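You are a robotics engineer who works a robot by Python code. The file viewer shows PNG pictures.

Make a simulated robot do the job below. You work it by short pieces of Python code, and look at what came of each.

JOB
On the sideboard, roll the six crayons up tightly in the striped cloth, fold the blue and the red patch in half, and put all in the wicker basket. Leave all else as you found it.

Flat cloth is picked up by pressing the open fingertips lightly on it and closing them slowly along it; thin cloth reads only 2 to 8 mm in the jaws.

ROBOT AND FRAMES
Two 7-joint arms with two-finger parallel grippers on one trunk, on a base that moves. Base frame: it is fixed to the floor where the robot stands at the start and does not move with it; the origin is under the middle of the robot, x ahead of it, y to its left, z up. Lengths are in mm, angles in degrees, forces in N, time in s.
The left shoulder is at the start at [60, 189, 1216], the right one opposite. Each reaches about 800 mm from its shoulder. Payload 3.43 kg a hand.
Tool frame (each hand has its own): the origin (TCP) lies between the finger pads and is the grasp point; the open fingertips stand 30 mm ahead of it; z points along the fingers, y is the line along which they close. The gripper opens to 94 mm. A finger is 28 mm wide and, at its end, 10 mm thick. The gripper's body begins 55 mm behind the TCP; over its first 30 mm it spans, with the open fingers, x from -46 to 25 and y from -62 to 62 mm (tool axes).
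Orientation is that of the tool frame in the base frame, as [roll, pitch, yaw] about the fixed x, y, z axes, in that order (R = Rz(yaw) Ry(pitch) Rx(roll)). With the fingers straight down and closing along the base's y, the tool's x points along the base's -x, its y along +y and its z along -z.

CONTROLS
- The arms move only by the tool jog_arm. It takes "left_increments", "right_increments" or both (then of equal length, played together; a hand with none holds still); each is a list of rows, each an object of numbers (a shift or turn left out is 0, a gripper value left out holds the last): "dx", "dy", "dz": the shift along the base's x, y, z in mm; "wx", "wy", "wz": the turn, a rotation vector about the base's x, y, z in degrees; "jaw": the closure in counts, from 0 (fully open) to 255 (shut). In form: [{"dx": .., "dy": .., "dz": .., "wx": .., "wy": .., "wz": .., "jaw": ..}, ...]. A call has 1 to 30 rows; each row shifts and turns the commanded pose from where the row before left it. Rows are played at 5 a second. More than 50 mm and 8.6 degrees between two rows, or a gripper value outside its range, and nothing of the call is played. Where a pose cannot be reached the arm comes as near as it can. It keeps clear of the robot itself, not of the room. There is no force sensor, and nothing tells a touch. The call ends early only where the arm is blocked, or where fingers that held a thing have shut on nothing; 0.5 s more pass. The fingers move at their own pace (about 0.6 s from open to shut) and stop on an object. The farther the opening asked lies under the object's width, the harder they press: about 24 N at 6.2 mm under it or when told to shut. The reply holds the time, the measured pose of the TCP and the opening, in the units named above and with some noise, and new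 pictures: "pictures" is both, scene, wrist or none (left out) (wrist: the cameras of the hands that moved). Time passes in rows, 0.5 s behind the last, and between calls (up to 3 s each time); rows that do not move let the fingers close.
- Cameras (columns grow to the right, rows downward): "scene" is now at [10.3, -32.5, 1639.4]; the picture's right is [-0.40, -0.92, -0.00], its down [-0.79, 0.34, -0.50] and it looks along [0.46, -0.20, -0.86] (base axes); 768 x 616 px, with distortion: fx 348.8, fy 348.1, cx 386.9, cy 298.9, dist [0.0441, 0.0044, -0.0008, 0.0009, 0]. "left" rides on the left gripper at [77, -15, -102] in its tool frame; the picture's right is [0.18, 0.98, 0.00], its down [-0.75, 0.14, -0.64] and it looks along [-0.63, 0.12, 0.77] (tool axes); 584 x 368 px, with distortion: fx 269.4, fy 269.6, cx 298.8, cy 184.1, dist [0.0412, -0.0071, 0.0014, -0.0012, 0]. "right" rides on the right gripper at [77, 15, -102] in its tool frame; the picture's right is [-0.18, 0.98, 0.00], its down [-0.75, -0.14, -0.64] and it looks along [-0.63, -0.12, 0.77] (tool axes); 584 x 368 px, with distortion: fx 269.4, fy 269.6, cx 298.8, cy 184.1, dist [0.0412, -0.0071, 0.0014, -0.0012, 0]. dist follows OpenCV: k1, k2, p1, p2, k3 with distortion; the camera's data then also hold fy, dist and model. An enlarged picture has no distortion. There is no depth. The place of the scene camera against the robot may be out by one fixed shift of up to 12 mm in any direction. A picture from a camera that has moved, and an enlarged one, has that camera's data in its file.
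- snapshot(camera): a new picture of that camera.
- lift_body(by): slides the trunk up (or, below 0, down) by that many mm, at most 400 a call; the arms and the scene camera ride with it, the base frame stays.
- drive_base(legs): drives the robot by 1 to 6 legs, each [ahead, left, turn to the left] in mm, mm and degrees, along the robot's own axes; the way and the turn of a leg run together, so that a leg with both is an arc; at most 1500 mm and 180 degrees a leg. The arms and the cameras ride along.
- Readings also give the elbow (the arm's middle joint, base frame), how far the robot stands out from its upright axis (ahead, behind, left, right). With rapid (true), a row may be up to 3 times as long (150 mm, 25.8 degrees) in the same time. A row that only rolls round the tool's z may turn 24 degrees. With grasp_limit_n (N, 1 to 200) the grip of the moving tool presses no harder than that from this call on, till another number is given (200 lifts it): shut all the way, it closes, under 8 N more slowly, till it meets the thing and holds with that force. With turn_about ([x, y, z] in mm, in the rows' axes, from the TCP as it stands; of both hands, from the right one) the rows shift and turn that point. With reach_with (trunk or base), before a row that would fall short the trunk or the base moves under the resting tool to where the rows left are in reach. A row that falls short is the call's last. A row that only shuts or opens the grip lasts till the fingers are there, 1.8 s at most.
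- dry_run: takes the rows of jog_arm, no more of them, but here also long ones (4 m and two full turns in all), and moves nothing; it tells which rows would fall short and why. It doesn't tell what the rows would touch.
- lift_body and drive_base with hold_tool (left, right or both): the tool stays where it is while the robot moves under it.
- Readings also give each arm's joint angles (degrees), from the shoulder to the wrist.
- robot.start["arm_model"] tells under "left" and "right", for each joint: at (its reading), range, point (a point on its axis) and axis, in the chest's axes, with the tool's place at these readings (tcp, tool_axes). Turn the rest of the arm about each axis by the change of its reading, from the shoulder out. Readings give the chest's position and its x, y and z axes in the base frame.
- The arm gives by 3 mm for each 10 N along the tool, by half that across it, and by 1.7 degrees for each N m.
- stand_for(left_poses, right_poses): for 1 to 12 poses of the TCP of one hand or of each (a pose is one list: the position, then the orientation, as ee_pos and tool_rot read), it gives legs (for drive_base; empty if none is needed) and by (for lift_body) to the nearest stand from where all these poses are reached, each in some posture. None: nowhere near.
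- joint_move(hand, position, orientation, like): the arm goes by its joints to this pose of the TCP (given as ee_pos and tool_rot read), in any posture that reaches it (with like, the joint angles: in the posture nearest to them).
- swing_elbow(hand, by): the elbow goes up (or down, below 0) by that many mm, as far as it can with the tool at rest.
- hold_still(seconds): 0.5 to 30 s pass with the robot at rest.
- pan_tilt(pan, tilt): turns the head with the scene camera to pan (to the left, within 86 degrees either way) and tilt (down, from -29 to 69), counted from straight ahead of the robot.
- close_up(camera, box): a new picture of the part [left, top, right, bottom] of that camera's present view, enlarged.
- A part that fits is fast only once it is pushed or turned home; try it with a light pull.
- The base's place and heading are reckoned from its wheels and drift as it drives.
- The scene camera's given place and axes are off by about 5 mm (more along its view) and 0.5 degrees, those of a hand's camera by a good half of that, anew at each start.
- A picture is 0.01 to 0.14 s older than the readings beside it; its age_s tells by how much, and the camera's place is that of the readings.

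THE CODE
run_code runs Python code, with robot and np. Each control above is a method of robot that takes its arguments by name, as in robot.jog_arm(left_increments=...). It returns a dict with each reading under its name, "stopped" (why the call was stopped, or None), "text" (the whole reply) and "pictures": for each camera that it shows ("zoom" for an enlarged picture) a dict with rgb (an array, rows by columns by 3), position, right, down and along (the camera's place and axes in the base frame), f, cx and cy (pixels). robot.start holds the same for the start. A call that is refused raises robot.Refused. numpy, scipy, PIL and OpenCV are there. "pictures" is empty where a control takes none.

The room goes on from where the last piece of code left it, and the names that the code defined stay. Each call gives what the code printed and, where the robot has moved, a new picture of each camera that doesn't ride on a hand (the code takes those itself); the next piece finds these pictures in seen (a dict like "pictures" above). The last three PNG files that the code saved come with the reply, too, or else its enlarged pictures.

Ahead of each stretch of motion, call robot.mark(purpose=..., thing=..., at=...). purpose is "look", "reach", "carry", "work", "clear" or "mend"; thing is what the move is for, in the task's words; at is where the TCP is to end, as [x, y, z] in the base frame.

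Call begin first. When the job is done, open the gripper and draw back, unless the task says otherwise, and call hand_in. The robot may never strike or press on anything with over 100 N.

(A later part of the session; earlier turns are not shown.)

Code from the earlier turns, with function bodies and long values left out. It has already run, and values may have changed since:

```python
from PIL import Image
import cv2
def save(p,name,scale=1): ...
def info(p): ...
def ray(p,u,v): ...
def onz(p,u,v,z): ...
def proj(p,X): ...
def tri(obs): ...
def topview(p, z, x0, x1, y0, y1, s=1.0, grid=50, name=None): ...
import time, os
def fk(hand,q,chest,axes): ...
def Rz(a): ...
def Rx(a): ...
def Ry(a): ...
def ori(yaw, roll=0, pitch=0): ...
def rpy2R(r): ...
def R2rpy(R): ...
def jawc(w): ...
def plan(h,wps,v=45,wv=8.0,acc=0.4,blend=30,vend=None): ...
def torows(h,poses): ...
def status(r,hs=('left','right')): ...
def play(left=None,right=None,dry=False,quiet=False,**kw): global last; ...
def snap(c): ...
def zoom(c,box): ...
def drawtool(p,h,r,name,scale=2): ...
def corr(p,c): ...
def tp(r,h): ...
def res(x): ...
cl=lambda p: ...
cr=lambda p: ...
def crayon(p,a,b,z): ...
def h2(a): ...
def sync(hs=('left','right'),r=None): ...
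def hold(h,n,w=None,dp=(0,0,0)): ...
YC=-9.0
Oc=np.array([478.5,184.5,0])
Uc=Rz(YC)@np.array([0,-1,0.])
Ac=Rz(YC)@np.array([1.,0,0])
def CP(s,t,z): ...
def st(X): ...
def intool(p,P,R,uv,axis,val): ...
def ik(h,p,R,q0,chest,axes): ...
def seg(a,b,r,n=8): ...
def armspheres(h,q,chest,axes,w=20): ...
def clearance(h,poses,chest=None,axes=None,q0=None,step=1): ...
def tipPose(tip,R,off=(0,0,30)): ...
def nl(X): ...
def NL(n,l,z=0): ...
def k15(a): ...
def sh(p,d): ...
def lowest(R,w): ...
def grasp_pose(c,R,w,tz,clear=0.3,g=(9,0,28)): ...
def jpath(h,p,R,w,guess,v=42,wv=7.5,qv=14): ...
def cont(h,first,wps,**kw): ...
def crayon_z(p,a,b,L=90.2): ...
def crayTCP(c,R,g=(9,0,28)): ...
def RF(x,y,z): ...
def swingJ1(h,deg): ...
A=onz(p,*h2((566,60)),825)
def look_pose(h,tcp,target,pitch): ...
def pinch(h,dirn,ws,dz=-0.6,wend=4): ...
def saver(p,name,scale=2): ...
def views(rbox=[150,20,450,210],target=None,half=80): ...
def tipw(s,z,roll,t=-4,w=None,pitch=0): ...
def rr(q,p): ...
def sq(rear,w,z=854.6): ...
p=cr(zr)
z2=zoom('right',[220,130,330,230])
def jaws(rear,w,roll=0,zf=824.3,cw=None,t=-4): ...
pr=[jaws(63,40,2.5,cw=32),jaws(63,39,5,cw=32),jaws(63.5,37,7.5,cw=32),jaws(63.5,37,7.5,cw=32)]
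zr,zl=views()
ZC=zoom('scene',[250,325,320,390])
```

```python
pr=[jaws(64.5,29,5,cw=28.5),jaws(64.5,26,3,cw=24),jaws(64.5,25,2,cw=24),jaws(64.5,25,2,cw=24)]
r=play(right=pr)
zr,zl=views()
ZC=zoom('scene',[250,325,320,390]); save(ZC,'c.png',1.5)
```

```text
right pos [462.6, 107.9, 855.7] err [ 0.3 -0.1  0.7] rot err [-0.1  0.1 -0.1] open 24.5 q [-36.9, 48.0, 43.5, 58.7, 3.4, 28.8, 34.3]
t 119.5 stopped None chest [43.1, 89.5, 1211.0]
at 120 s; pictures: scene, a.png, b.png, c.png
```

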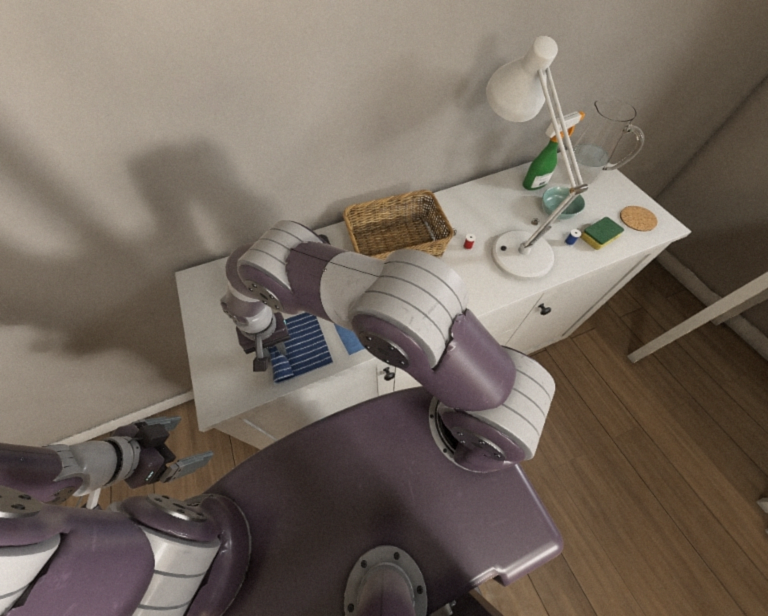

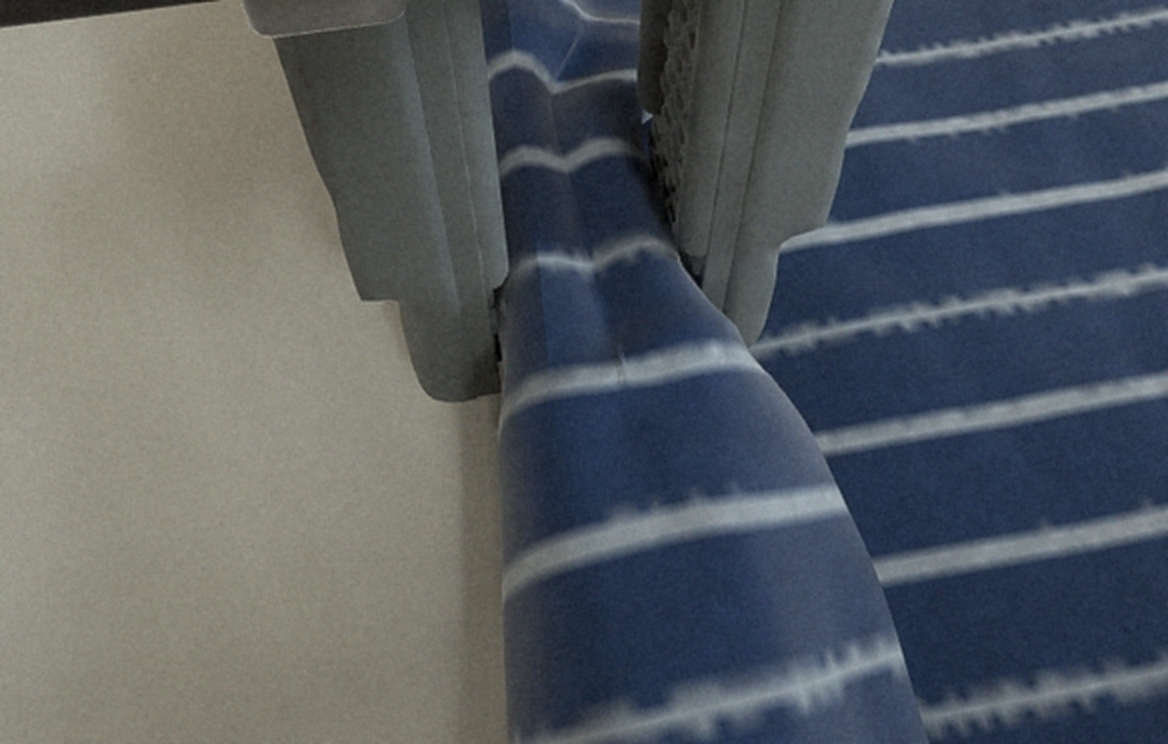

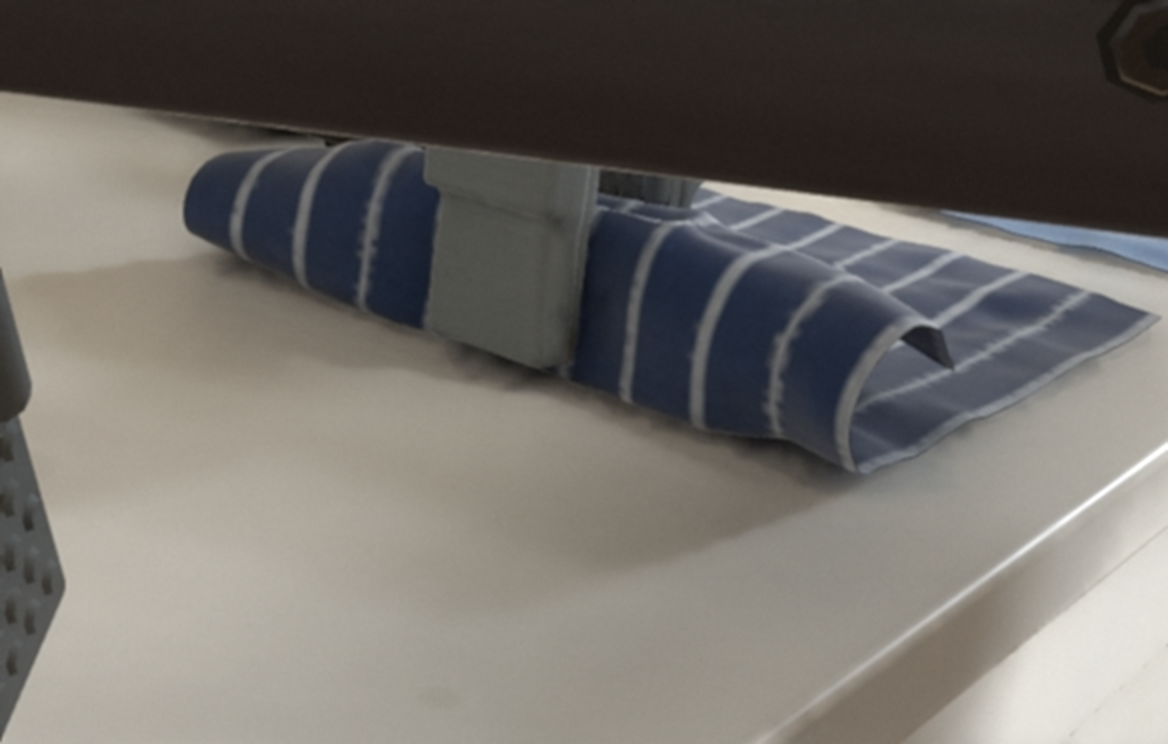

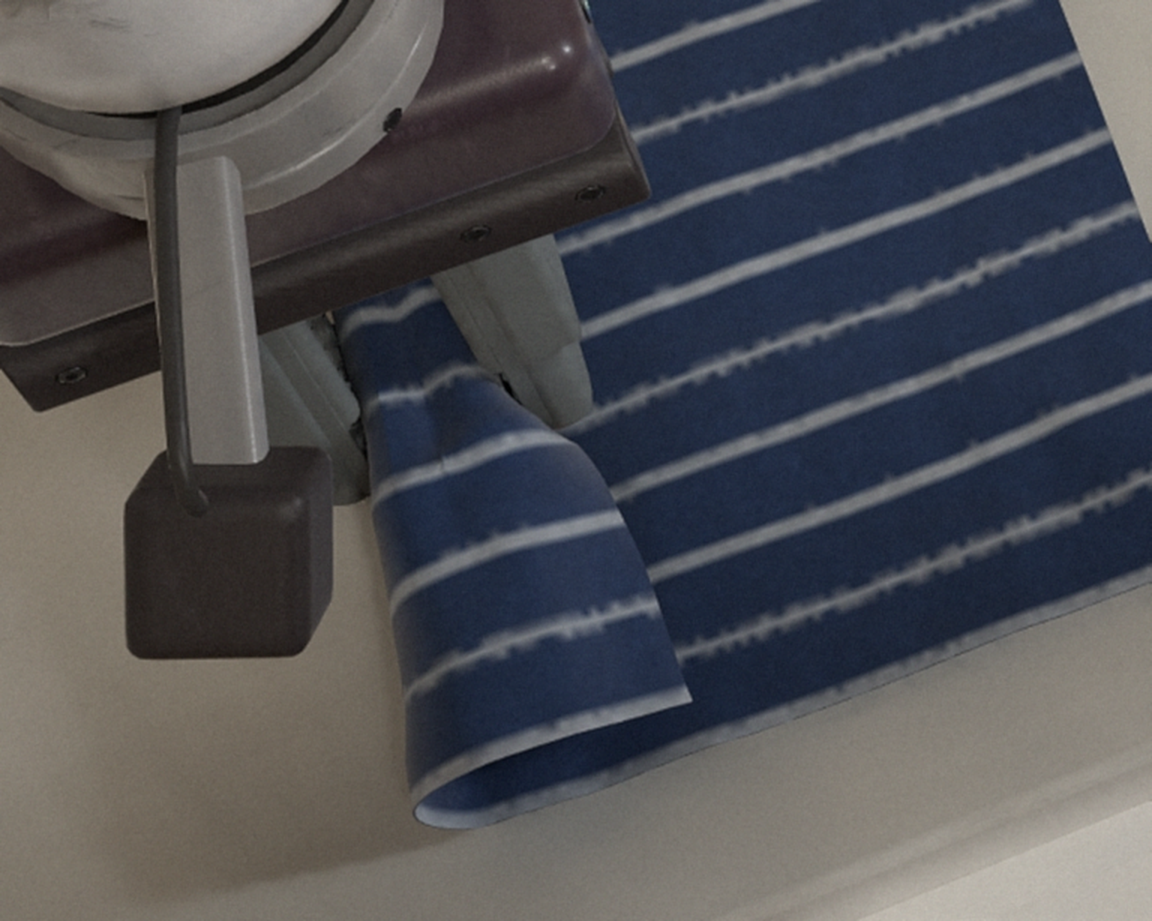

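```python
pr=[jaws(64,28,1),jaws(63.5,32,0),jaws(63,36,0),jaws(62.5,40,0),jaws(62.5,40,0)]
r=play(right=pr)
zr,zl=views()
ZC=zoom('scene',[250,325,320,390]); save(ZC,'c.png',1.5)
```

```text
right pos [462.1, 103.1, 854.7] err [ 0.5 -0.5  0.4] rot err [-0.1  0.3 -0.1] open 39.8 q [-37.1, 48.7, 42.8, 58.4, 0.3, 30.3, 37.1]
t 121.1 stopped None chest [43.1, 89.5, 1211.0]
at 121 s; pictures: scene, a.png, b.png, c.png
```

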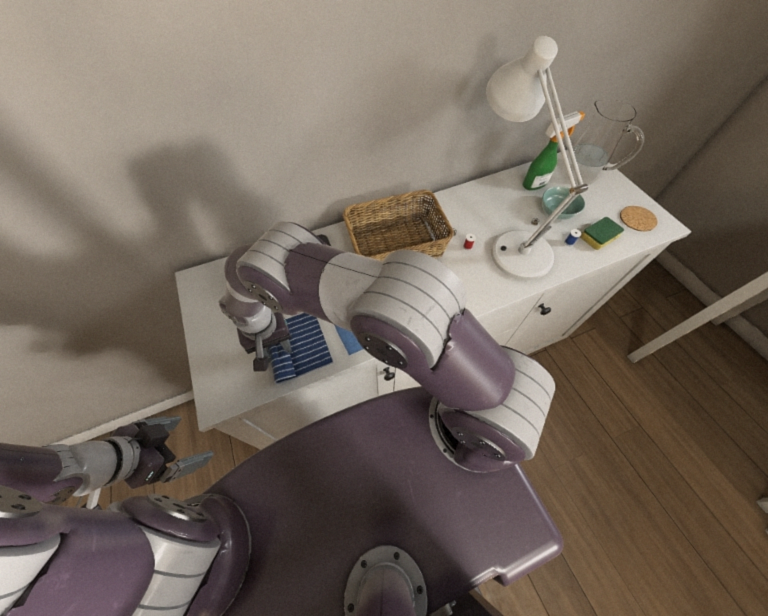

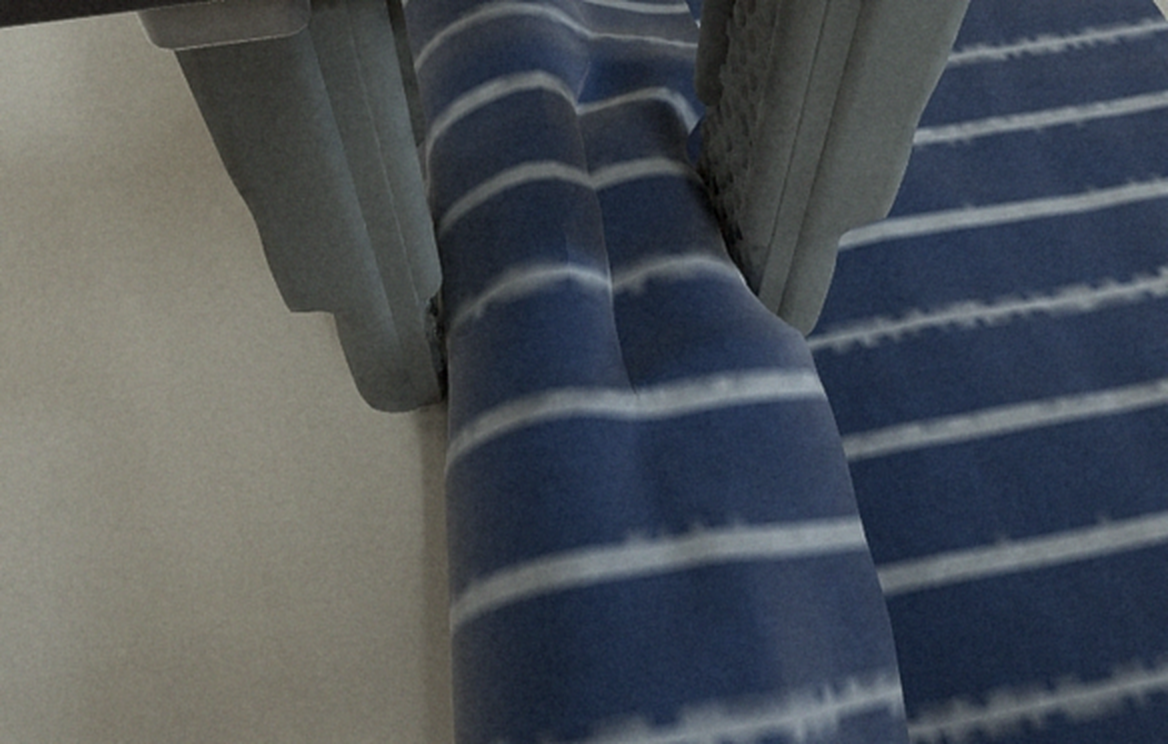

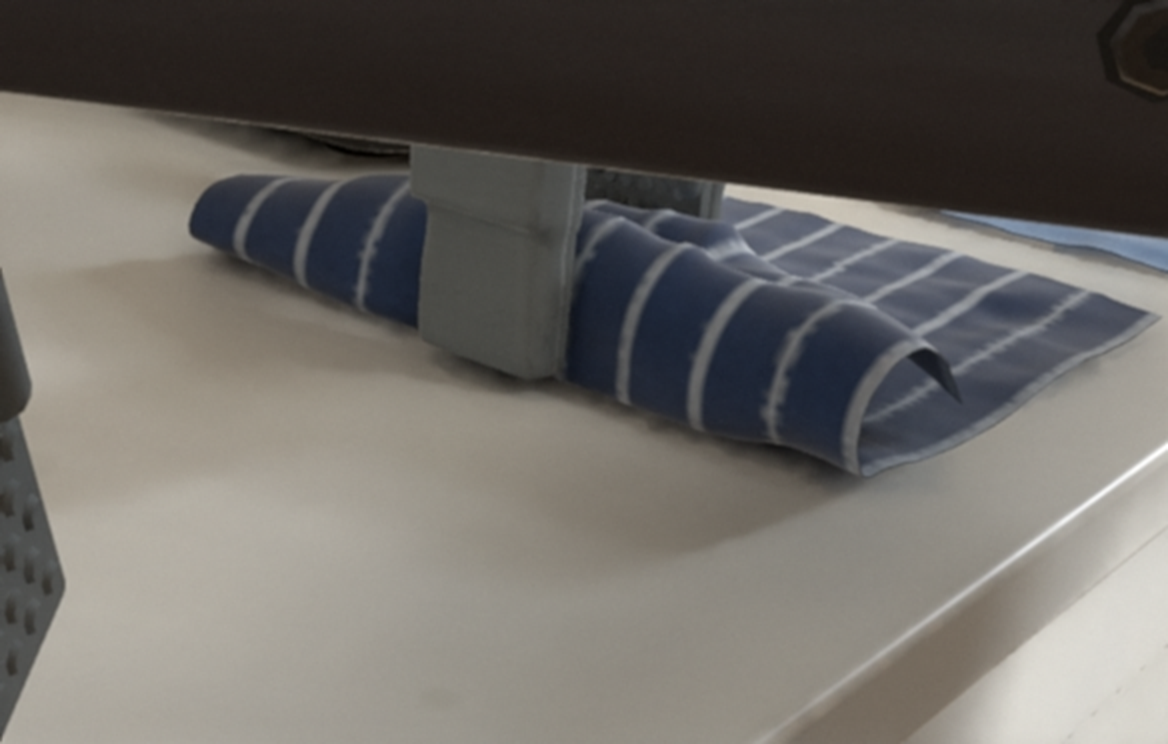

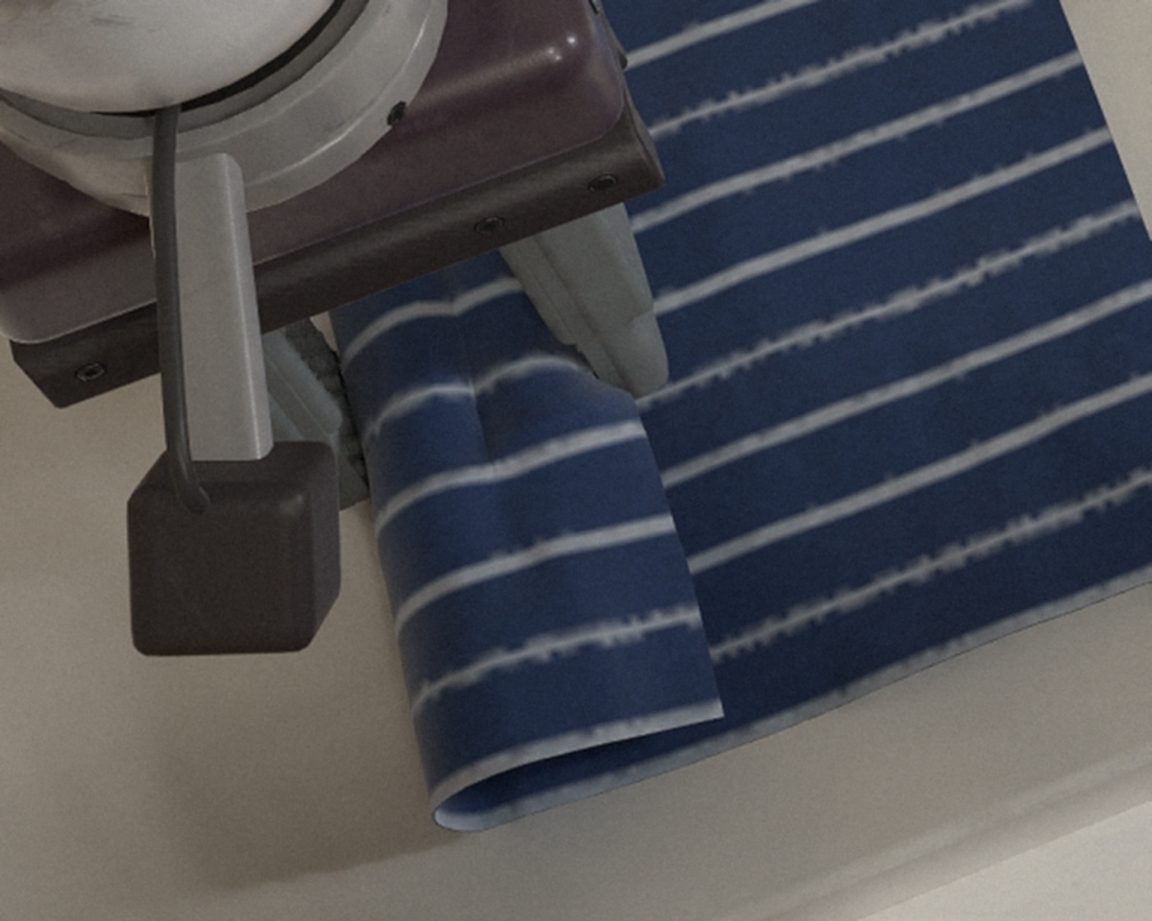

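```python
Lx=snap('left'); c=proj(cl(Lx),CP(85,-72,832))[0]
ze=zoom('left',[c[0]-48,c[1]-31,c[0]+48,c[1]+31]); saver(ze,'a.png')
def section(p,t,s0=40,s1=210,z0=812,z1=865,k=7,name=None):
    ss=np.arange(s0,s1,1/k); zs=np.arange(z1,z0,-1/k); Sg,Zg=np.meshgrid(ss,zs)
    P=Oc[None]+Sg.ravel()[:,None]*Uc+t*Ac+Zg.ravel()[:,None]*np.array([0,0,1.])-np.array(p['position'])
    c=np.stack([P@p['right'],P@p['down'],P@p['along']],1)
    u=(c[:,0]/c[:,2]*p['f']+p['cx']).reshape(Sg.shape).astype(np.float32); v=(c[:,1]/c[:,2]*p['f']+p['cy']).reshape(Sg.shape).astype(np.float32)
    im=np.ascontiguousarray(cv2.remap(p['rgb'],u,v,cv2.INTER_CUBIC)); ov=im.copy()
    for s in range(int(np.ceil(s0/10))*10,int(s1),10): cv2.line(ov,(int((s-s0)*k),0),(int((s-s0)*k),im.shape[0]),(255,255,0),1)
    for z in range(int(np.ceil(z0/10))*10,int(z1),10): cv2.line(ov,(0,int((z1-z)*k)),(im.shape[1],int((z1-z)*k)),(255,255,0),1)
    im=cv2.addWeighted(ov,.3,im,.7,0)
    for s in range(int(np.ceil(s0/10))*10,int(s1),10): cv2.putText(im,str(s),(int((s-s0)*k)+2,12),0,.4,(255,0,0),1)
    for z in range(int(np.ceil(z0/10))*10,int(z1),10): cv2.putText(im,str(z),(2,int((z1-z)*k)-2),0,.4,(255,0,0),1)
    if name: Image.fromarray(im).save(name)
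    return im
Image.fromarray(np.vstack([section(cl(ze),-76),section(cl(ze),-80)])).save('b.png')
zn=zoom('right',[200,0,400,100]); saver(zn,'c.png')
```

```text
at 121 s; pictures: a.png, b.png, c.png
```

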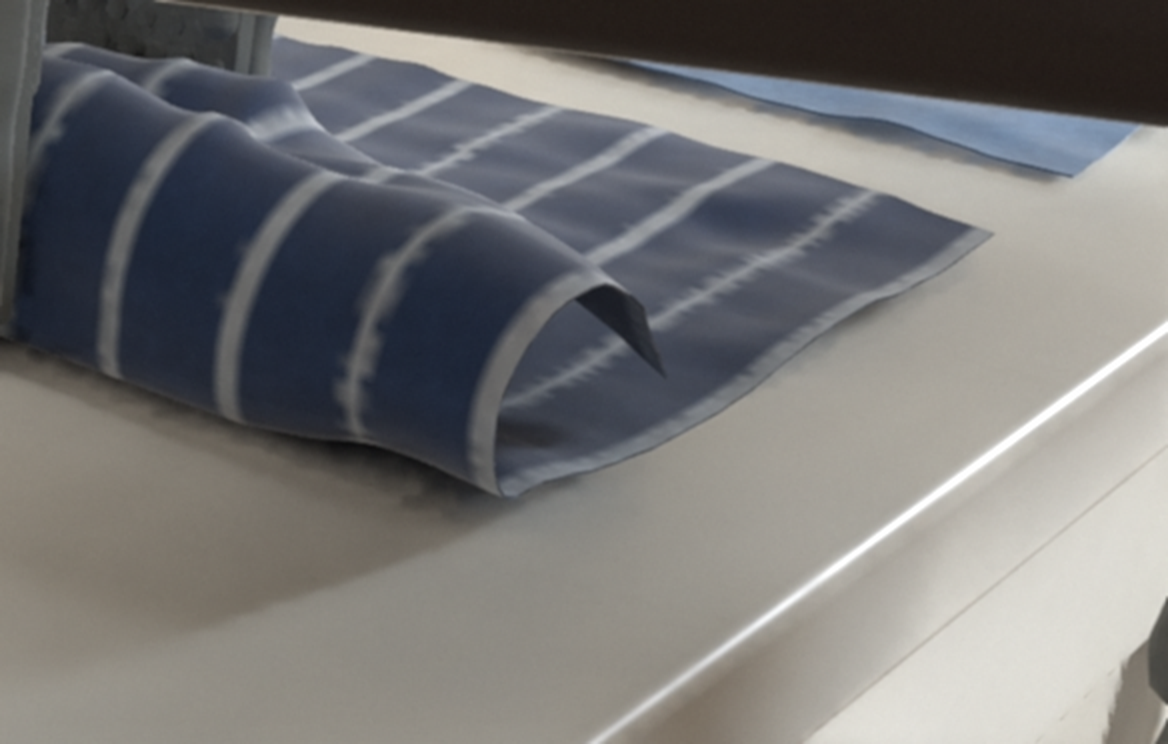

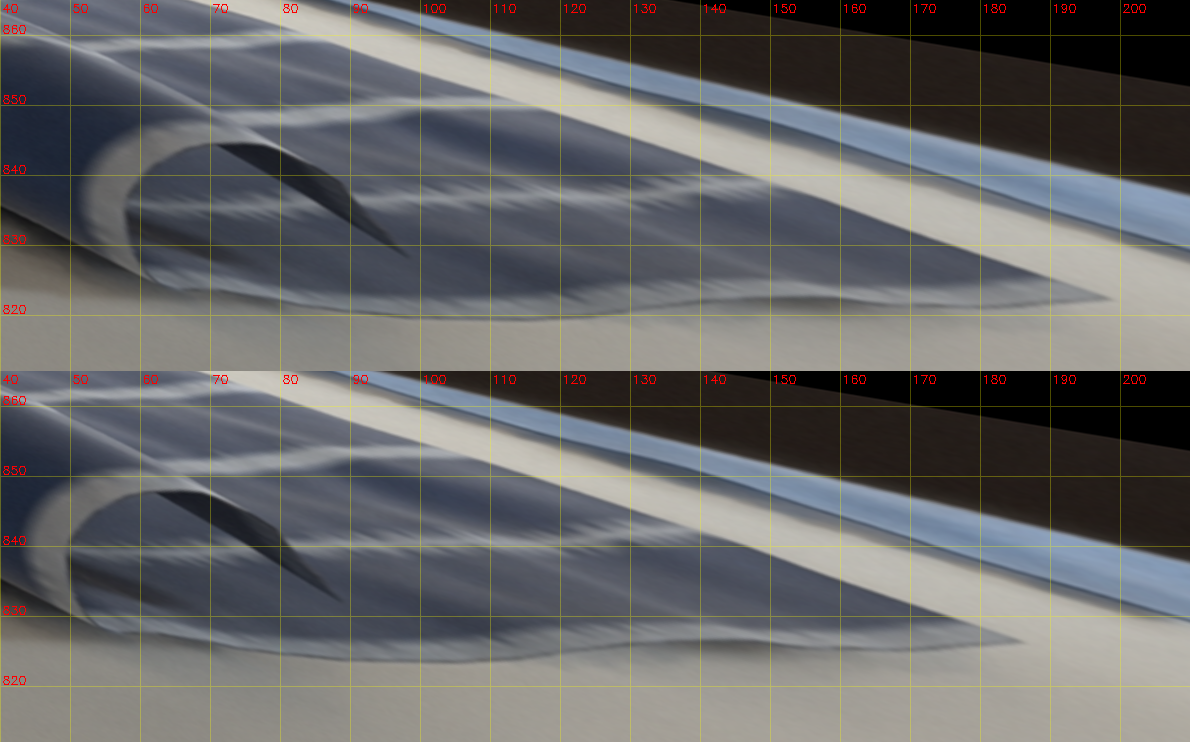

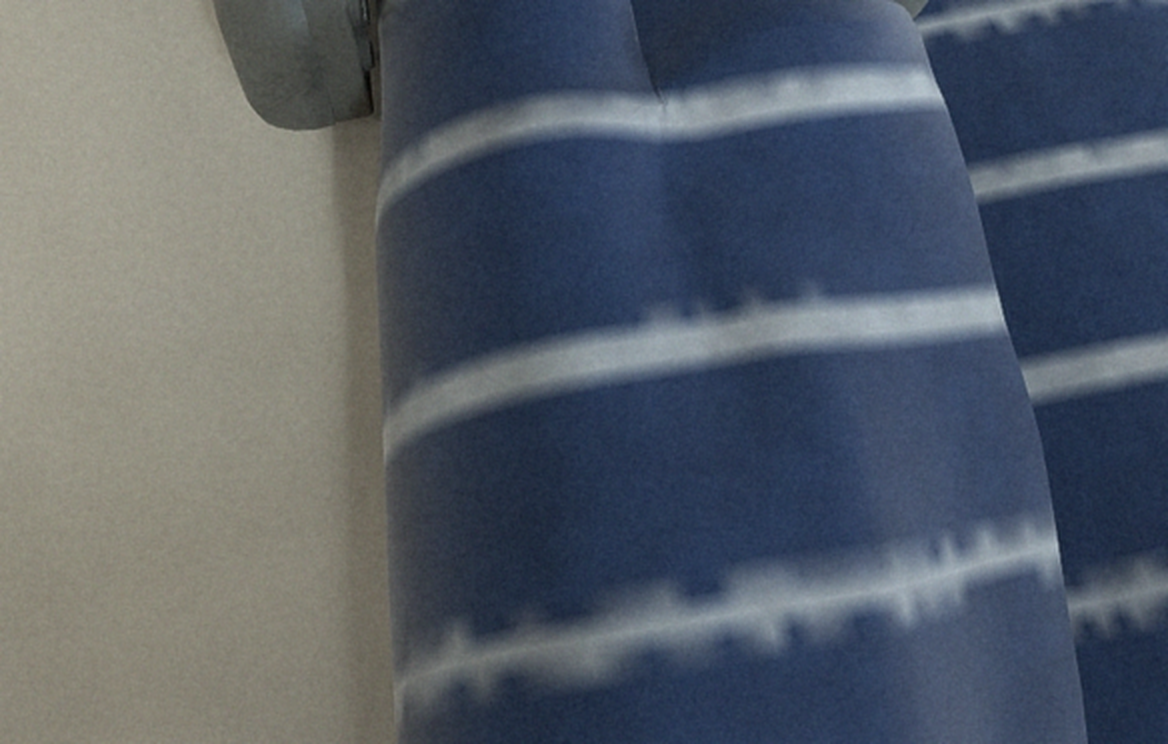

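```python
src=r'''
import numpy as np, cv2, pickle
NN=13; LS=16.5; RC=1.0; RD=4.0
I,J=np.triu_indices(6,1)
MI=np.zeros((15,6));MI[np.arange(15),I]=1;MJ=np.zeros((15,6));MJ[np.arange(15),J]=1
PA=[(i,j) for i in range(9) for j in range(NN-1) if (j>=i+2 or j<=i-3)]+[(i,j) for i in range(9,NN) for j in range(NN-1) if j<=i-3]
PI=np.array([p[0] for p in PA]);PJ=np.array([p[1] for p in PA])
SI=np.eye(NN)[PI];SJ=np.eye(NN)[PJ];SJ1=np.eye(NN)[PJ+1]
def dot(a,b): return a.real*b.real+a.imag*b.imag
def params(B,seed):
    r=np.random.RandomState(seed); u=lambda a,b:r.uniform(a,b,(B,1))
    return dict(mn=u(8,16)*1e-3/13,kb=u(.08,.35),mcc=u(.12,.24),mcl=u(.5,1.),mll=u(.4,1.),mt=u(.5,1.),mp=u(.9,1.6),roll=u(.02,.15),yl=u(.8,1.6))
def init(B,seed=0):
    r=np.random.RandomState(seed)
    ang=np.radians([-75,-20,35,88]); X=[64.7+1j]
    for a in ang[::-1]: X.append(X[-1]+LS*np.exp(1j*a))
    X=np.array(X[::-1]+[64.7+LS*k+1j for k in range(1,9)])
    C=np.array([70+8.02*k+6j for k in range(4)]+[74+13j,82+13j])
    s=dict(X=np.tile(X,(B,1)),C=np.tile(C,(B,1))+r.normal(0,.03,(B,6)),th=np.zeros((B,6)))
    d=np.diff(s['X'],axis=1); a=np.angle(d[:,1:]/d[:,:-1]); s['rest']=a*0.2
    return s
def run(s,P,hands,T,dt=1.25e-4,frames=8):
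    """hands(t)-> array [B,H,4]: tip centre s, z, lean(deg), opening"""
    X=s['X'].copy();C=s['C'].copy();th=s['th'].copy();rest=s['rest'].copy();B=len(X)
    V=X*0;U=C*0;W=th*0; md=5.5e-3;Id=.5*md*16; mn=P['mn']; K=8.;ST=dict(s.get('ST',{}))
    def force(key,pen,n,vr,mu,k,c):
        vn=dot(vr,n);t=n*1j;vt=dot(vr,t)
        fn=np.maximum(0,k*pen-c*vn)*(pen>0); lim=mu*fn
        o=ST.get(key); 
        if o is None or o.shape!=pen.shape: o=0
        f=np.clip(o-.5*k*vt*dt,-lim,lim); ST[key]=f
        ft=np.clip(f-.5*c*vt,-lim,lim)
        return fn*n+ft*t,fn,ft
    def fing(t):
        h=hands(t); a=np.radians(h[...,2]); ey=np.exp(-1j*a); c=h[...,0]+1j*h[...,1]
        o=np.concatenate([c-ey*h[...,3]/2,c+ey*h[...,3]/2],1); out=np.concatenate([-ey,ey],1); up=np.concatenate([ey*1j,ey*1j],1)
        return o,out,up
    n=int(T/dt); out=[]; SUB=20
    for it in range(n+1):
        if it%SUB==0:
            o,eo,eu=fing(it*dt); o2,eo2,eu2=fing((it+SUB)*dt); vo=(o2-o)/(SUB*dt); wf=np.angle(eo2/eo)/(SUB*dt); dro=np.exp(1j*wf*dt)
            nf=o.shape[1]; rad=np.r_[np.full(6,RD),np.full(nf,1.2),np.full(nf,3.)][None,:,None]; kk=np.r_[np.full(6,K),np.full(2*nf,3.)][None,:,None]
            mu1=np.concatenate([np.tile(P['mcl'],(1,6)),np.tile(P['mp'],(1,2*nf))],1)[:,:,None]
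        if it%(n//frames)==0: out.append((X.copy(),C.copy(),th.copy(),o.copy(),eo.copy(),eu.copy()))
        D=X[:,1:]-X[:,:-1];L=np.abs(D);E=D/L; dV=V[:,1:]-V[:,:-1]
        f=(10*(L-LS)+6e-4*dot(dV,E))*E; F=np.zeros_like(X); F[:,:-1]+=f;F[:,1:]-=f
        a=np.angle(E[:,1:]*E[:,:-1].conj()); om=dot(dV,E*1j)/L; e=a-rest; ec=np.clip(e,-P['yl'],P['yl']); rest+=e-ec
        M=P['kb']*ec+2e-3*(om[:,1:]-om[:,:-1]); tq=np.zeros((B,NN-1)); tq[:,1:]-=M; tq[:,:-1]+=M
        f=tq/L*E*1j; F[:,1:]+=f;F[:,:-1]-=f
        F+=-1j*mn*9.81-V*mn*2e-3; G=np.full((B,6),-1j*md*9.81); Tq=np.zeros((B,6)); Fn=np.zeros((B,6))
        r1=(eo+eu)*1.2;r2=eo*7+eu*3
        Q=np.concatenate([C,o+r1,o+r2],1);QV=np.concatenate([U,vo+1j*wf*r1,vo+1j*wf*r2],1);QW=np.concatenate([W,wf,wf],1)
        r=Q[:,:,None]-X[:,None,:-1]; tt=np.clip(dot(r,E[:,None])/L[:,None],0,1); r=r-tt*D[:,None]; d=np.abs(r)+1e-9; nn=r/d
        vr=QV[:,:,None]-1j*QW[:,:,None]*rad*nn-V[:,None,:-1]-tt*dV[:,None]
        f,fn,ft=force('ds',rad+RC-d,nn,vr,mu1,kk,8e-4)
        G+=f[:,:6].sum(2);Tq-=RD*ft[:,:6].sum(2);Fn+=fn[:,:6].sum(2); f1=(f*tt).sum(1); F[:,1:]-=f1;F[:,:-1]-=f.sum(1)-f1
        r=C[:,I]-C[:,J];d=np.abs(r);nn=r/d; vr=U[:,I]-U[:,J]-1j*RD*(W[:,I]+W[:,J])*nn
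        f,fn,ft=force('dd',2*RD-d,nn,vr,P['mcc'],K,5e-3); G+=f@(MI-MJ);Tq-=RD*ft@(MI+MJ)
        Z=np.concatenate([X,C],1);ZV=np.concatenate([V,U],1);ZW=np.concatenate([X.real*0,W],1); zr=np.r_[np.full(NN,RC),np.full(6,RD)]
        f,fn,ft=force('t',zr-Z.imag,1j,ZV+ZW*zr,P['mt'],K,8e-4); F+=f[:,:NN];G+=f[:,NN:];Tq-=RD*ft[:,NN:]
        r0=Z[:,None]-o[:,:,None]; lx=dot(r0,eo[:,:,None]);ly=dot(r0,eu[:,:,None])
        r=(lx-np.clip(lx,1.5,8.5))*eo[:,:,None]+np.minimum(ly-1.5,0)*eu[:,:,None]; d=np.abs(r)+1e-9;nn=r/d
        vr=ZV[:,None]-1j*(ZW*zr)[:,None]*nn-vo[:,:,None]-1j*wf[:,:,None]*r0
        f,fn,ft=force('f',zr+1.5-d,nn,vr,P['mp'][:,:,None],3.,8e-4); f=f.sum(1);F+=f[:,:NN];G+=f[:,NN:];Tq-=RD*ft[:,:,NN:].sum(1)
        r=X[:,PI]-X[:,PJ];tt=np.clip(dot(r,E[:,PJ])/L[:,PJ],0,1);r=r-tt*D[:,PJ];d=np.abs(r)+1e-9;nn=r/d
        f,fn,ft=force('ss',2*RC-d,nn,V[:,PI]-V[:,PJ]-tt*dV[:,PJ],P['mll'],5.,4e-4); F+=f@(SI-SJ)+(f*tt)@(SJ-SJ1)
        V+=F/mn*1000*dt;U+=G/md*1000*dt;W+=Tq/Id*1000*dt
        W-=np.clip(W,-P['roll']*Fn/Id*1000*dt,P['roll']*Fn/Id*1000*dt)
        X+=V*dt;C+=U*dt;th+=W*dt;o=o+vo*dt;eo=eo*dro;eu=eu*dro
    return dict(X=X,C=C,th=th,rest=rest,ST=ST),out
def keyf(keys):
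    """keys[b][h]=list of (t,s,z,lean,w)"""
    tg=np.arange(0,12,.005); A=np.array([[np.stack([np.interp(tg,np.array(k)[:,0],np.array(k)[:,c]) for c in(1,2,3,4)],1) for k in kb] for kb in keys])
    def f(t):
        x=t/.005;i=int(x);return A[:,:,i]*(1-(x-i))+A[:,:,i+1]*(x-i)
    return f
def draw(out,rows,name,s0=45,s1=165,k=1.55,follow=False):
    ims=[]
    for b in rows:
        row=[]
        for X,C,th,o,eo,eu in out:
            im=np.full((int(55*k),int((s1-s0)*k),3),255,np.uint8); a0=(C[b].real.mean()-(s1-s0)/2) if follow else s0
            pt=lambda z:np.round(np.stack([(np.real(z)-a0)*k,(52-np.imag(z))*k],-1)*8).astype(np.int32)
            cv2.line(im,(0,int(52*k)),(999,int(52*k)),(0,0,0),1);cv2.line(im,(0,0),(0,999),(200,200,200),1)
            H=o.shape[1]//2
            for i in range(o.shape[1]):
                q=o[b,i]+np.array([0,7,10,10,0])*eo[b,i]+np.array([0,0,3,60,60])*eu[b,i]
                cv2.polylines(im,[pt(q)],True,(120,120,120) if i%H==0 else (0,170,0),1,cv2.LINE_AA,3)
            for c in C[b]: cv2.circle(im,tuple(int(v) for v in pt(c)),int(RD*k*8),(255,150,0),-1,cv2.LINE_AA,3)
            cv2.polylines(im,[pt(X[b])],False,(0,0,255),1,cv2.LINE_AA,3);cv2.circle(im,tuple(int(v) for v in pt(X[b,0])),16,(255,0,0),-1,cv2.LINE_AA,3)
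            row.append(im)
        ims.append(np.hstack(row))
    cv2.imwrite(name,np.vstack(ims)[:,:,::-1])
def take(s,idx):
    return {k:({a:b[idx] for a,b in v.items()} if k=='ST' else v[idx]) for k,v in s.items()}
'''
open('sec.py','w').write(src)
import importlib,sys
sys.path.insert(0,'.')
import sec; importlib.reload(sec)
B=8; P=sec.params(B,1); s0=sec.init(B)
keys=[[[(0,82.5,3.5,0,40),(.2,82.5,3.5,0,40),(.9,77.5,3.5,0,27.5),(1.1,77.5,3.5,0,27.5)]]]*B
t0=time.time(); s1,out=sec.run(s0,P,sec.keyf(keys),1.1); print(time.time()-t0)
sec.draw(out,range(B),'a.png',s1=135,k=1.9)
```

```text
3.6221847534179688
at 121 s; pictures: a.png
```

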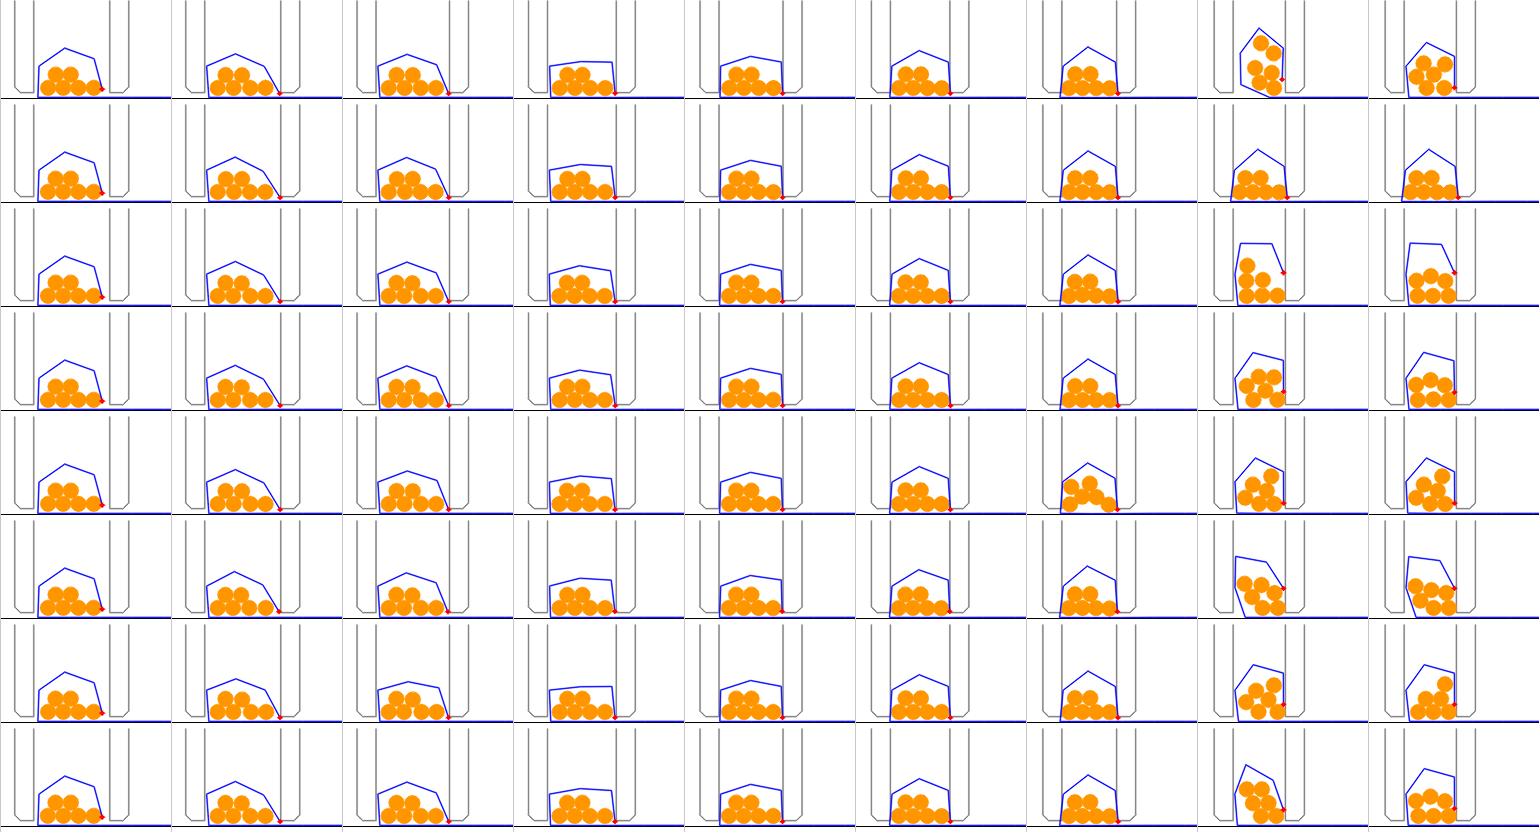

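```python
src=open('sec.py').read()
src=src.replace("X+=V*dt;C+=U*dt;","U*=np.minimum(1,220/(np.abs(U)+1e-9));V*=np.minimum(1,400/(np.abs(V)+1e-9));W=np.clip(W,-60,60)\n        X+=V*dt;C+=U*dt;")
src=src.replace("mcc=u(.12,.24)","mcc=u(.04,.2)").replace("roll=u(.02,.15)","roll=u(.01,.08)")
src+=r'''
def init2(B,seed=0):
    r=np.random.RandomState(seed)
    n4=64.7+1j;n3=n4+LS*1j;n0=91.2+2.6j;n1=n0+LS*1j; m=(n3+n1)/2;d=(n1-n3); n2=m+1j*d/abs(d)*np.sqrt(LS**2-abs(d)**2/4)
    X=np.array([n0,n1,n2,n3,n4]+[64.7+LS*k+1j for k in range(1,9)])
    C=np.array([69.8+8.1*k+6j for k in range(3)]+[73.85+12.95j,81.95+12.95j,77.9+19.9j])
    s=dict(X=np.tile(X,(B,1)),C=np.tile(C,(B,1))+r.normal(0,.02,(B,6)),th=np.zeros((B,6)))
    d=np.diff(s['X'],axis=1); a=np.angle(d[:,1:]/d[:,:-1]); s['rest']=a*r.uniform(0,.4,(B,1))
    return s
def FT(t,fs,fz,a,w):
    # key from the front pad's tip edge
    r=np.radians(a); return (t,fs-w/2*np.cos(r),fz+w/2*np.sin(r),a,w)
def zf(a): 
    r=np.radians(max(a,0)); return 2.8+7*np.sin(r)+3*(1-np.cos(r))
def score(s):
    X=s['X'];C=s['C']; c=C.mean(1,keepdims=True)
    wind=lambda c:np.abs(np.angle((X[:,1:]-c)/(X[:,:-1]-c)).sum(1))/2/np.pi
    wmin=np.min([wind(C[:,i:i+1]) for i in range(6)],0)
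    D=X[:,5:]-X[:,4:-1]; r=X[:,:1]-X[:,4:-1]; tt=np.clip(dot(r,D)/np.abs(D)**2,0,1); d=np.abs(r-tt*D); j=d.argmin(1); per=(4+j+tt[np.arange(len(X)),j])*LS
    under=(np.maximum(0,C.real.max(1)-X[:,0].real))*(X[:,0].imag<5.5)
    return dict(wmin=wmin,per=per,under=under,width=np.ptp(C.real,axis=1)+8,hem=np.degrees(np.angle(X[:,1]-X[:,0])))
'''
open('sec.py','w').write(src); importlib.reload(sec)
FT,zf=sec.FT,sec.zf
far=[(0,0,200,0,30),(9,0,200,0,30)]
def rot(t0,t1,amax,adv,w=27.5,f0=92):
    return [FT(t0+(t1-t0)*u,f0+adv*u,zf(amax*u),amax*u,w) for u in np.linspace(0,1,6)]
st0=[FT(0,92.4,3.3,0,29),FT(.2,92,zf(0),0,27.5)]
A=st0+rot(.25,1.,56,10)+[FT(1.2,105,zf(56),56,33),FT(1.8,135,zf(56),56,40),FT(2.1,150,40,56,40)]
A72=st0+rot(.25,1.,72,14)+[FT(1.2,108,zf(72),72,33),FT(1.8,140,zf(72),72,40),FT(2.1,155,40,72,40)]
cage=[(0,104,70,0,44),(.7,104,60,0,44),(1.0,104,5,0,44),(1.1,104,3.5,0,35),(1.9,104,3.5,0,35),(2.3,104,3.5,0,29),(2.5,104,3.5,0,29),(2.9,104,3.5,0,60),(3.2,104,60,0,60)]
NP=4; keys=[[A,far]]*NP+[[A72,far]]*NP+[[A,cage]]*NP
B=len(keys); P4=sec.params(NP,2); P={k:np.tile(v,(B//NP,1)) for k,v in P4.items()}
t0=time.time(); s1,out=sec.run(sec.init2(B),P,sec.keyf(keys),3.2,frames=10); print(time.time()-t0)
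sec.draw(out,range(B),'a.png',s0=55,s1=145,k=1.6)
for k,v in sec.score(s1).items(): print(k,np.round(v,2).tolist())
```

```text
Traceback (most recent call last):
  File "code78", line 27, in <module>
    open('sec.py','w').write(src); importlib.reload(sec)
                                   ~~~~~~~~~~~~~~~~^^^^^
ImportError: module sec not in sys.modules
at 121 s; pictures: none, as the robot has not moved
```

```python
import types
def loadsec():
    m=types.ModuleType('sec'); exec(open('sec.py').read(),m.__dict__); return m
sec=loadsec()
FT,zf=sec.FT,sec.zf
far=[(0,0,200,0,30),(9,0,200,0,30)]
def rot(t0,t1,amax,adv,w=27.5,f0=92):
    return [FT(t0+(t1-t0)*u,f0+adv*u,zf(amax*u),amax*u,w) for u in np.linspace(0,1,6)]
st0=[FT(0,92.4,3.3,0,29),FT(.2,92,zf(0),0,27.5)]
A=st0+rot(.25,1.,56,10)+[FT(1.2,105,zf(56),56,33),FT(1.8,135,zf(56),56,40),FT(2.1,150,40,56,40)]
A72=st0+rot(.25,1.,72,14)+[FT(1.2,108,zf(72),72,33),FT(1.8,140,zf(72),72,40),FT(2.1,155,40,72,40)]
cage=[(0,102,70,0,48),(.7,102,60,0,48),(1.0,102,5,0,48),(1.1,102,3.5,0,36),(1.9,102,3.5,0,36),(2.3,102,3.5,0,29),(2.5,102,3.5,0,29),(2.9,102,3.5,0,60),(3.2,102,60,0,60)]
NP=4; keys=[[A,far]]*NP+[[A72,far]]*NP+[[A,cage]]*NP
B=len(keys); P4=sec.params(NP,2); P={k:np.tile(v,(B//NP,1)) for k,v in P4.items()}
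t0=time.time(); s1,out=sec.run(sec.init2(B),P,sec.keyf(keys),3.2,frames=10); print(time.time()-t0)
sec.draw(out,range(B),'a.png',s0=55,s1=145,k=1.6)
for k,v in sec.score(s1).items(): print(k,np.round(v,2).tolist())
```

```text
13.114950895309448
wmin [0.52, 0.51, 0.52, 0.91, 0.94, 0.88, 1.01, 0.96, 0.61, 0.61, 0.65, 0.63]
per [99.74, 113.6, 93.9, 111.33, 125.99, 120.26, 99.2, 108.06, 66.0, 84.75, 66.0, 81.55]
under [0.0, 0.0, 0.0, 0.0, 0.0, 0.0, 0.0, 0.0, 0.0, 0.0, 0.0, 0.0]
width [63.94, 61.14, 65.05, 43.8, 48.03, 50.58, 30.87, 39.31, 50.74, 45.85, 41.06, 44.47]
hem [174.21, 147.34, 163.87, 151.67, 162.63, 157.62, 90.87, 147.13, 142.98, 109.08, 131.3, 106.93]
at 121 s; pictures: a.png
```

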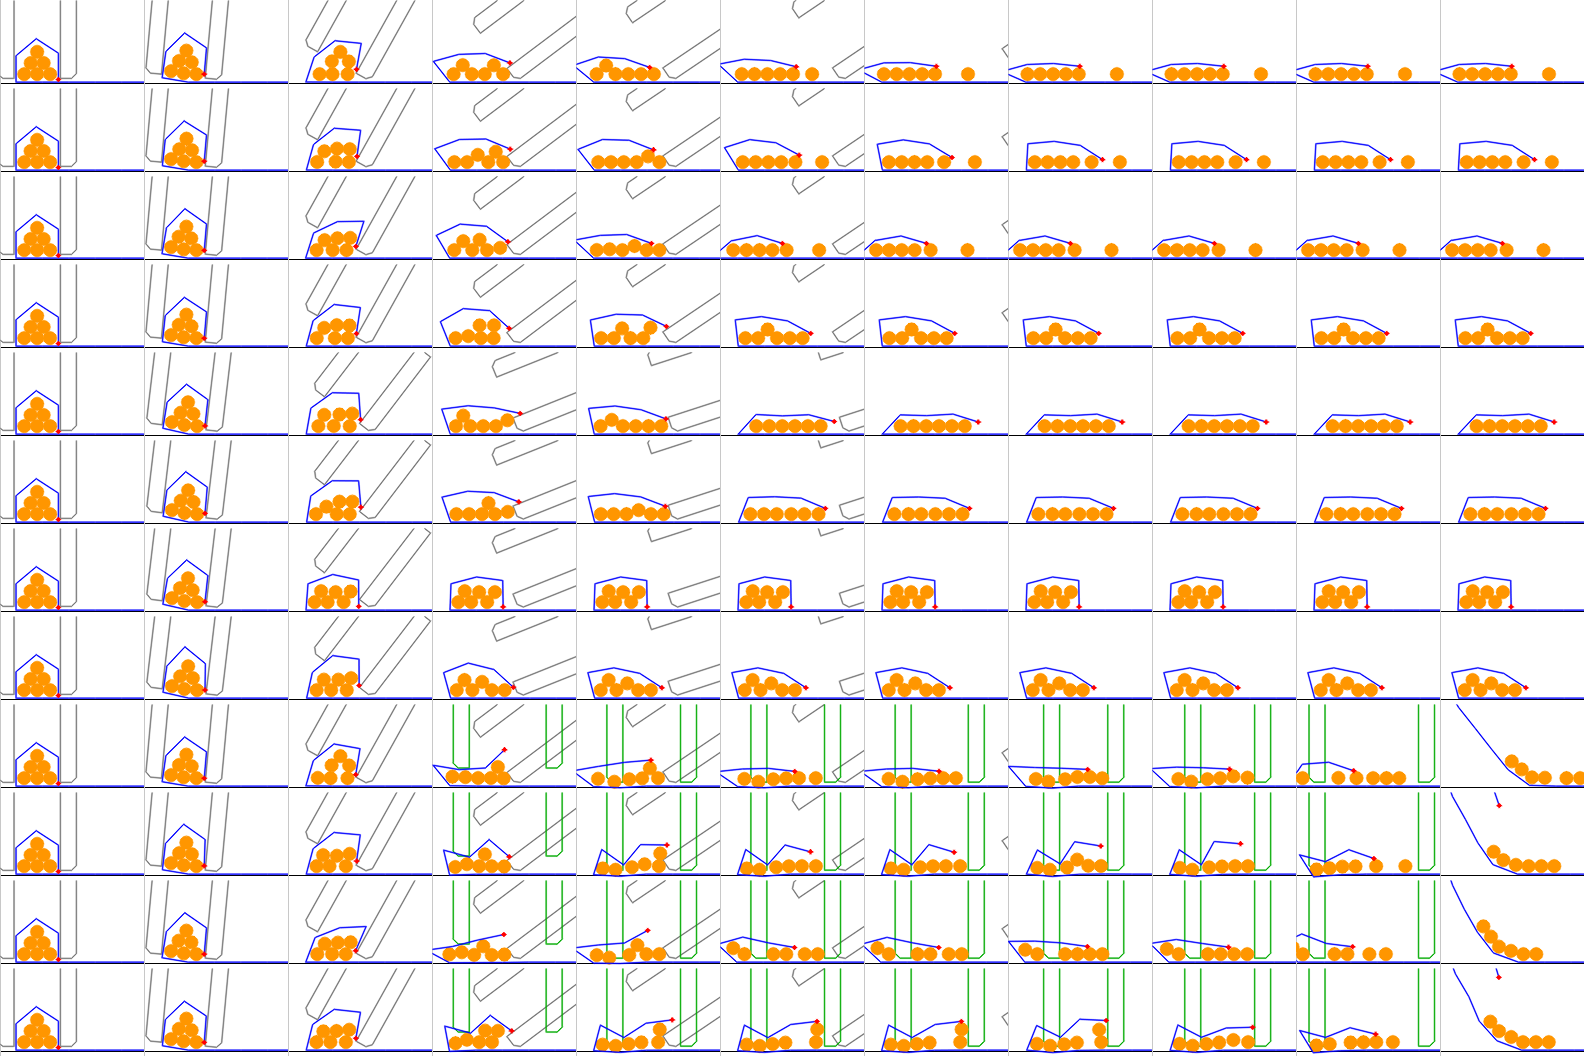

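```python
def initW(B,seed=0,sh=0):
    r=np.random.RandomState(seed); LS=sec.LS; Xs=[]
    for b in range(B):
        X=[64.7+1j]
        for a in np.radians([r.uniform(50,75),r.uniform(-8,0),-8,-3]): X.append(X[-1]+LS*np.exp(1j*a))
        X=X[::-1]+[64.7+LS*k+1j for k in range(1,4)]
        for a in np.radians([85,172,180,180,200]): X.append(X[-1]+LS*np.exp(1j*a))
        Xs.append(X)
    X=np.array(Xs); X[:,8]=X[:,7]+LS*np.exp(1j*np.radians(88))
    for k,a in zip(range(9,13),[170,180,180,190]): X[:,k]=X[:,k-1]+LS*np.exp(1j*np.radians(a))
    C=np.array([70+8.02*k+6j for k in range(6)])-1.5
    s=dict(X=X,C=np.tile(C,(B,1))+r.normal(0,.02,(B,6)),th=np.zeros((B,6)))
    d=np.diff(s['X'],axis=1); a=np.angle(d[:,1:]/d[:,:-1]); s['rest']=a*0; s['rest'][:,:4]=a[:,:4]*r.uniform(0,.4,(B,1)); s['rest'][:,6:8]=a[:,6:8]*.3
    return s
def drive(s0,travel,z):
    return [(0,s0,24,0,2),(.4,s0,z,0,2),(.5,s0,z,0,2),(1.8,s0+travel,z+1,0,2),(2.1,s0+travel+5,45,0,2),(2.4,s0+travel+60,60,0,2)]
NP=4; keys=[[drive(80,60,13.6)]]*NP+[[drive(75,75,13.6)]]*NP+[[drive(80,60,15.5)]]*NP
B=len(keys); P4=sec.params(NP,2); P={k:np.tile(v,(B//NP,1)) for k,v in P4.items()}
t0=time.time(); s1,out=sec.run(initW(B),P,sec.keyf(keys),2.4,frames=8); print(time.time()-t0)
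sec.draw(out,range(B),'a.png',s0=52,s1=170,k=1.45)
for k,v in sec.score(s1).items(): print(k,np.round(v,2).tolist())
```

```text
9.186393976211548
wmin [1.29, 1.32, 1.21, 1.22, 1.2, 1.17, 1.17, 0.05, 0.34, 1.26, 1.16, 1.38]
per [124.67, 125.62, 124.91, 124.01, 125.35, 126.01, 125.82, 124.63, 123.88, 124.87, 123.21, 122.55]
under [0.0, 0.0, 8.49, 0.35, 10.73, 14.36, 10.75, 0.0, 0.0, 0.0, 0.86, 0.0]
width [41.64, 42.73, 39.21, 43.82, 40.01, 43.3, 39.17, 55.39, 56.84, 42.86, 43.81, 39.98]
hem [79.36, 94.58, 27.33, 47.74, 18.65, 18.03, 17.96, 118.5, 155.3, 73.63, 46.62, 103.74]
at 121 s; pictures: a.png
```

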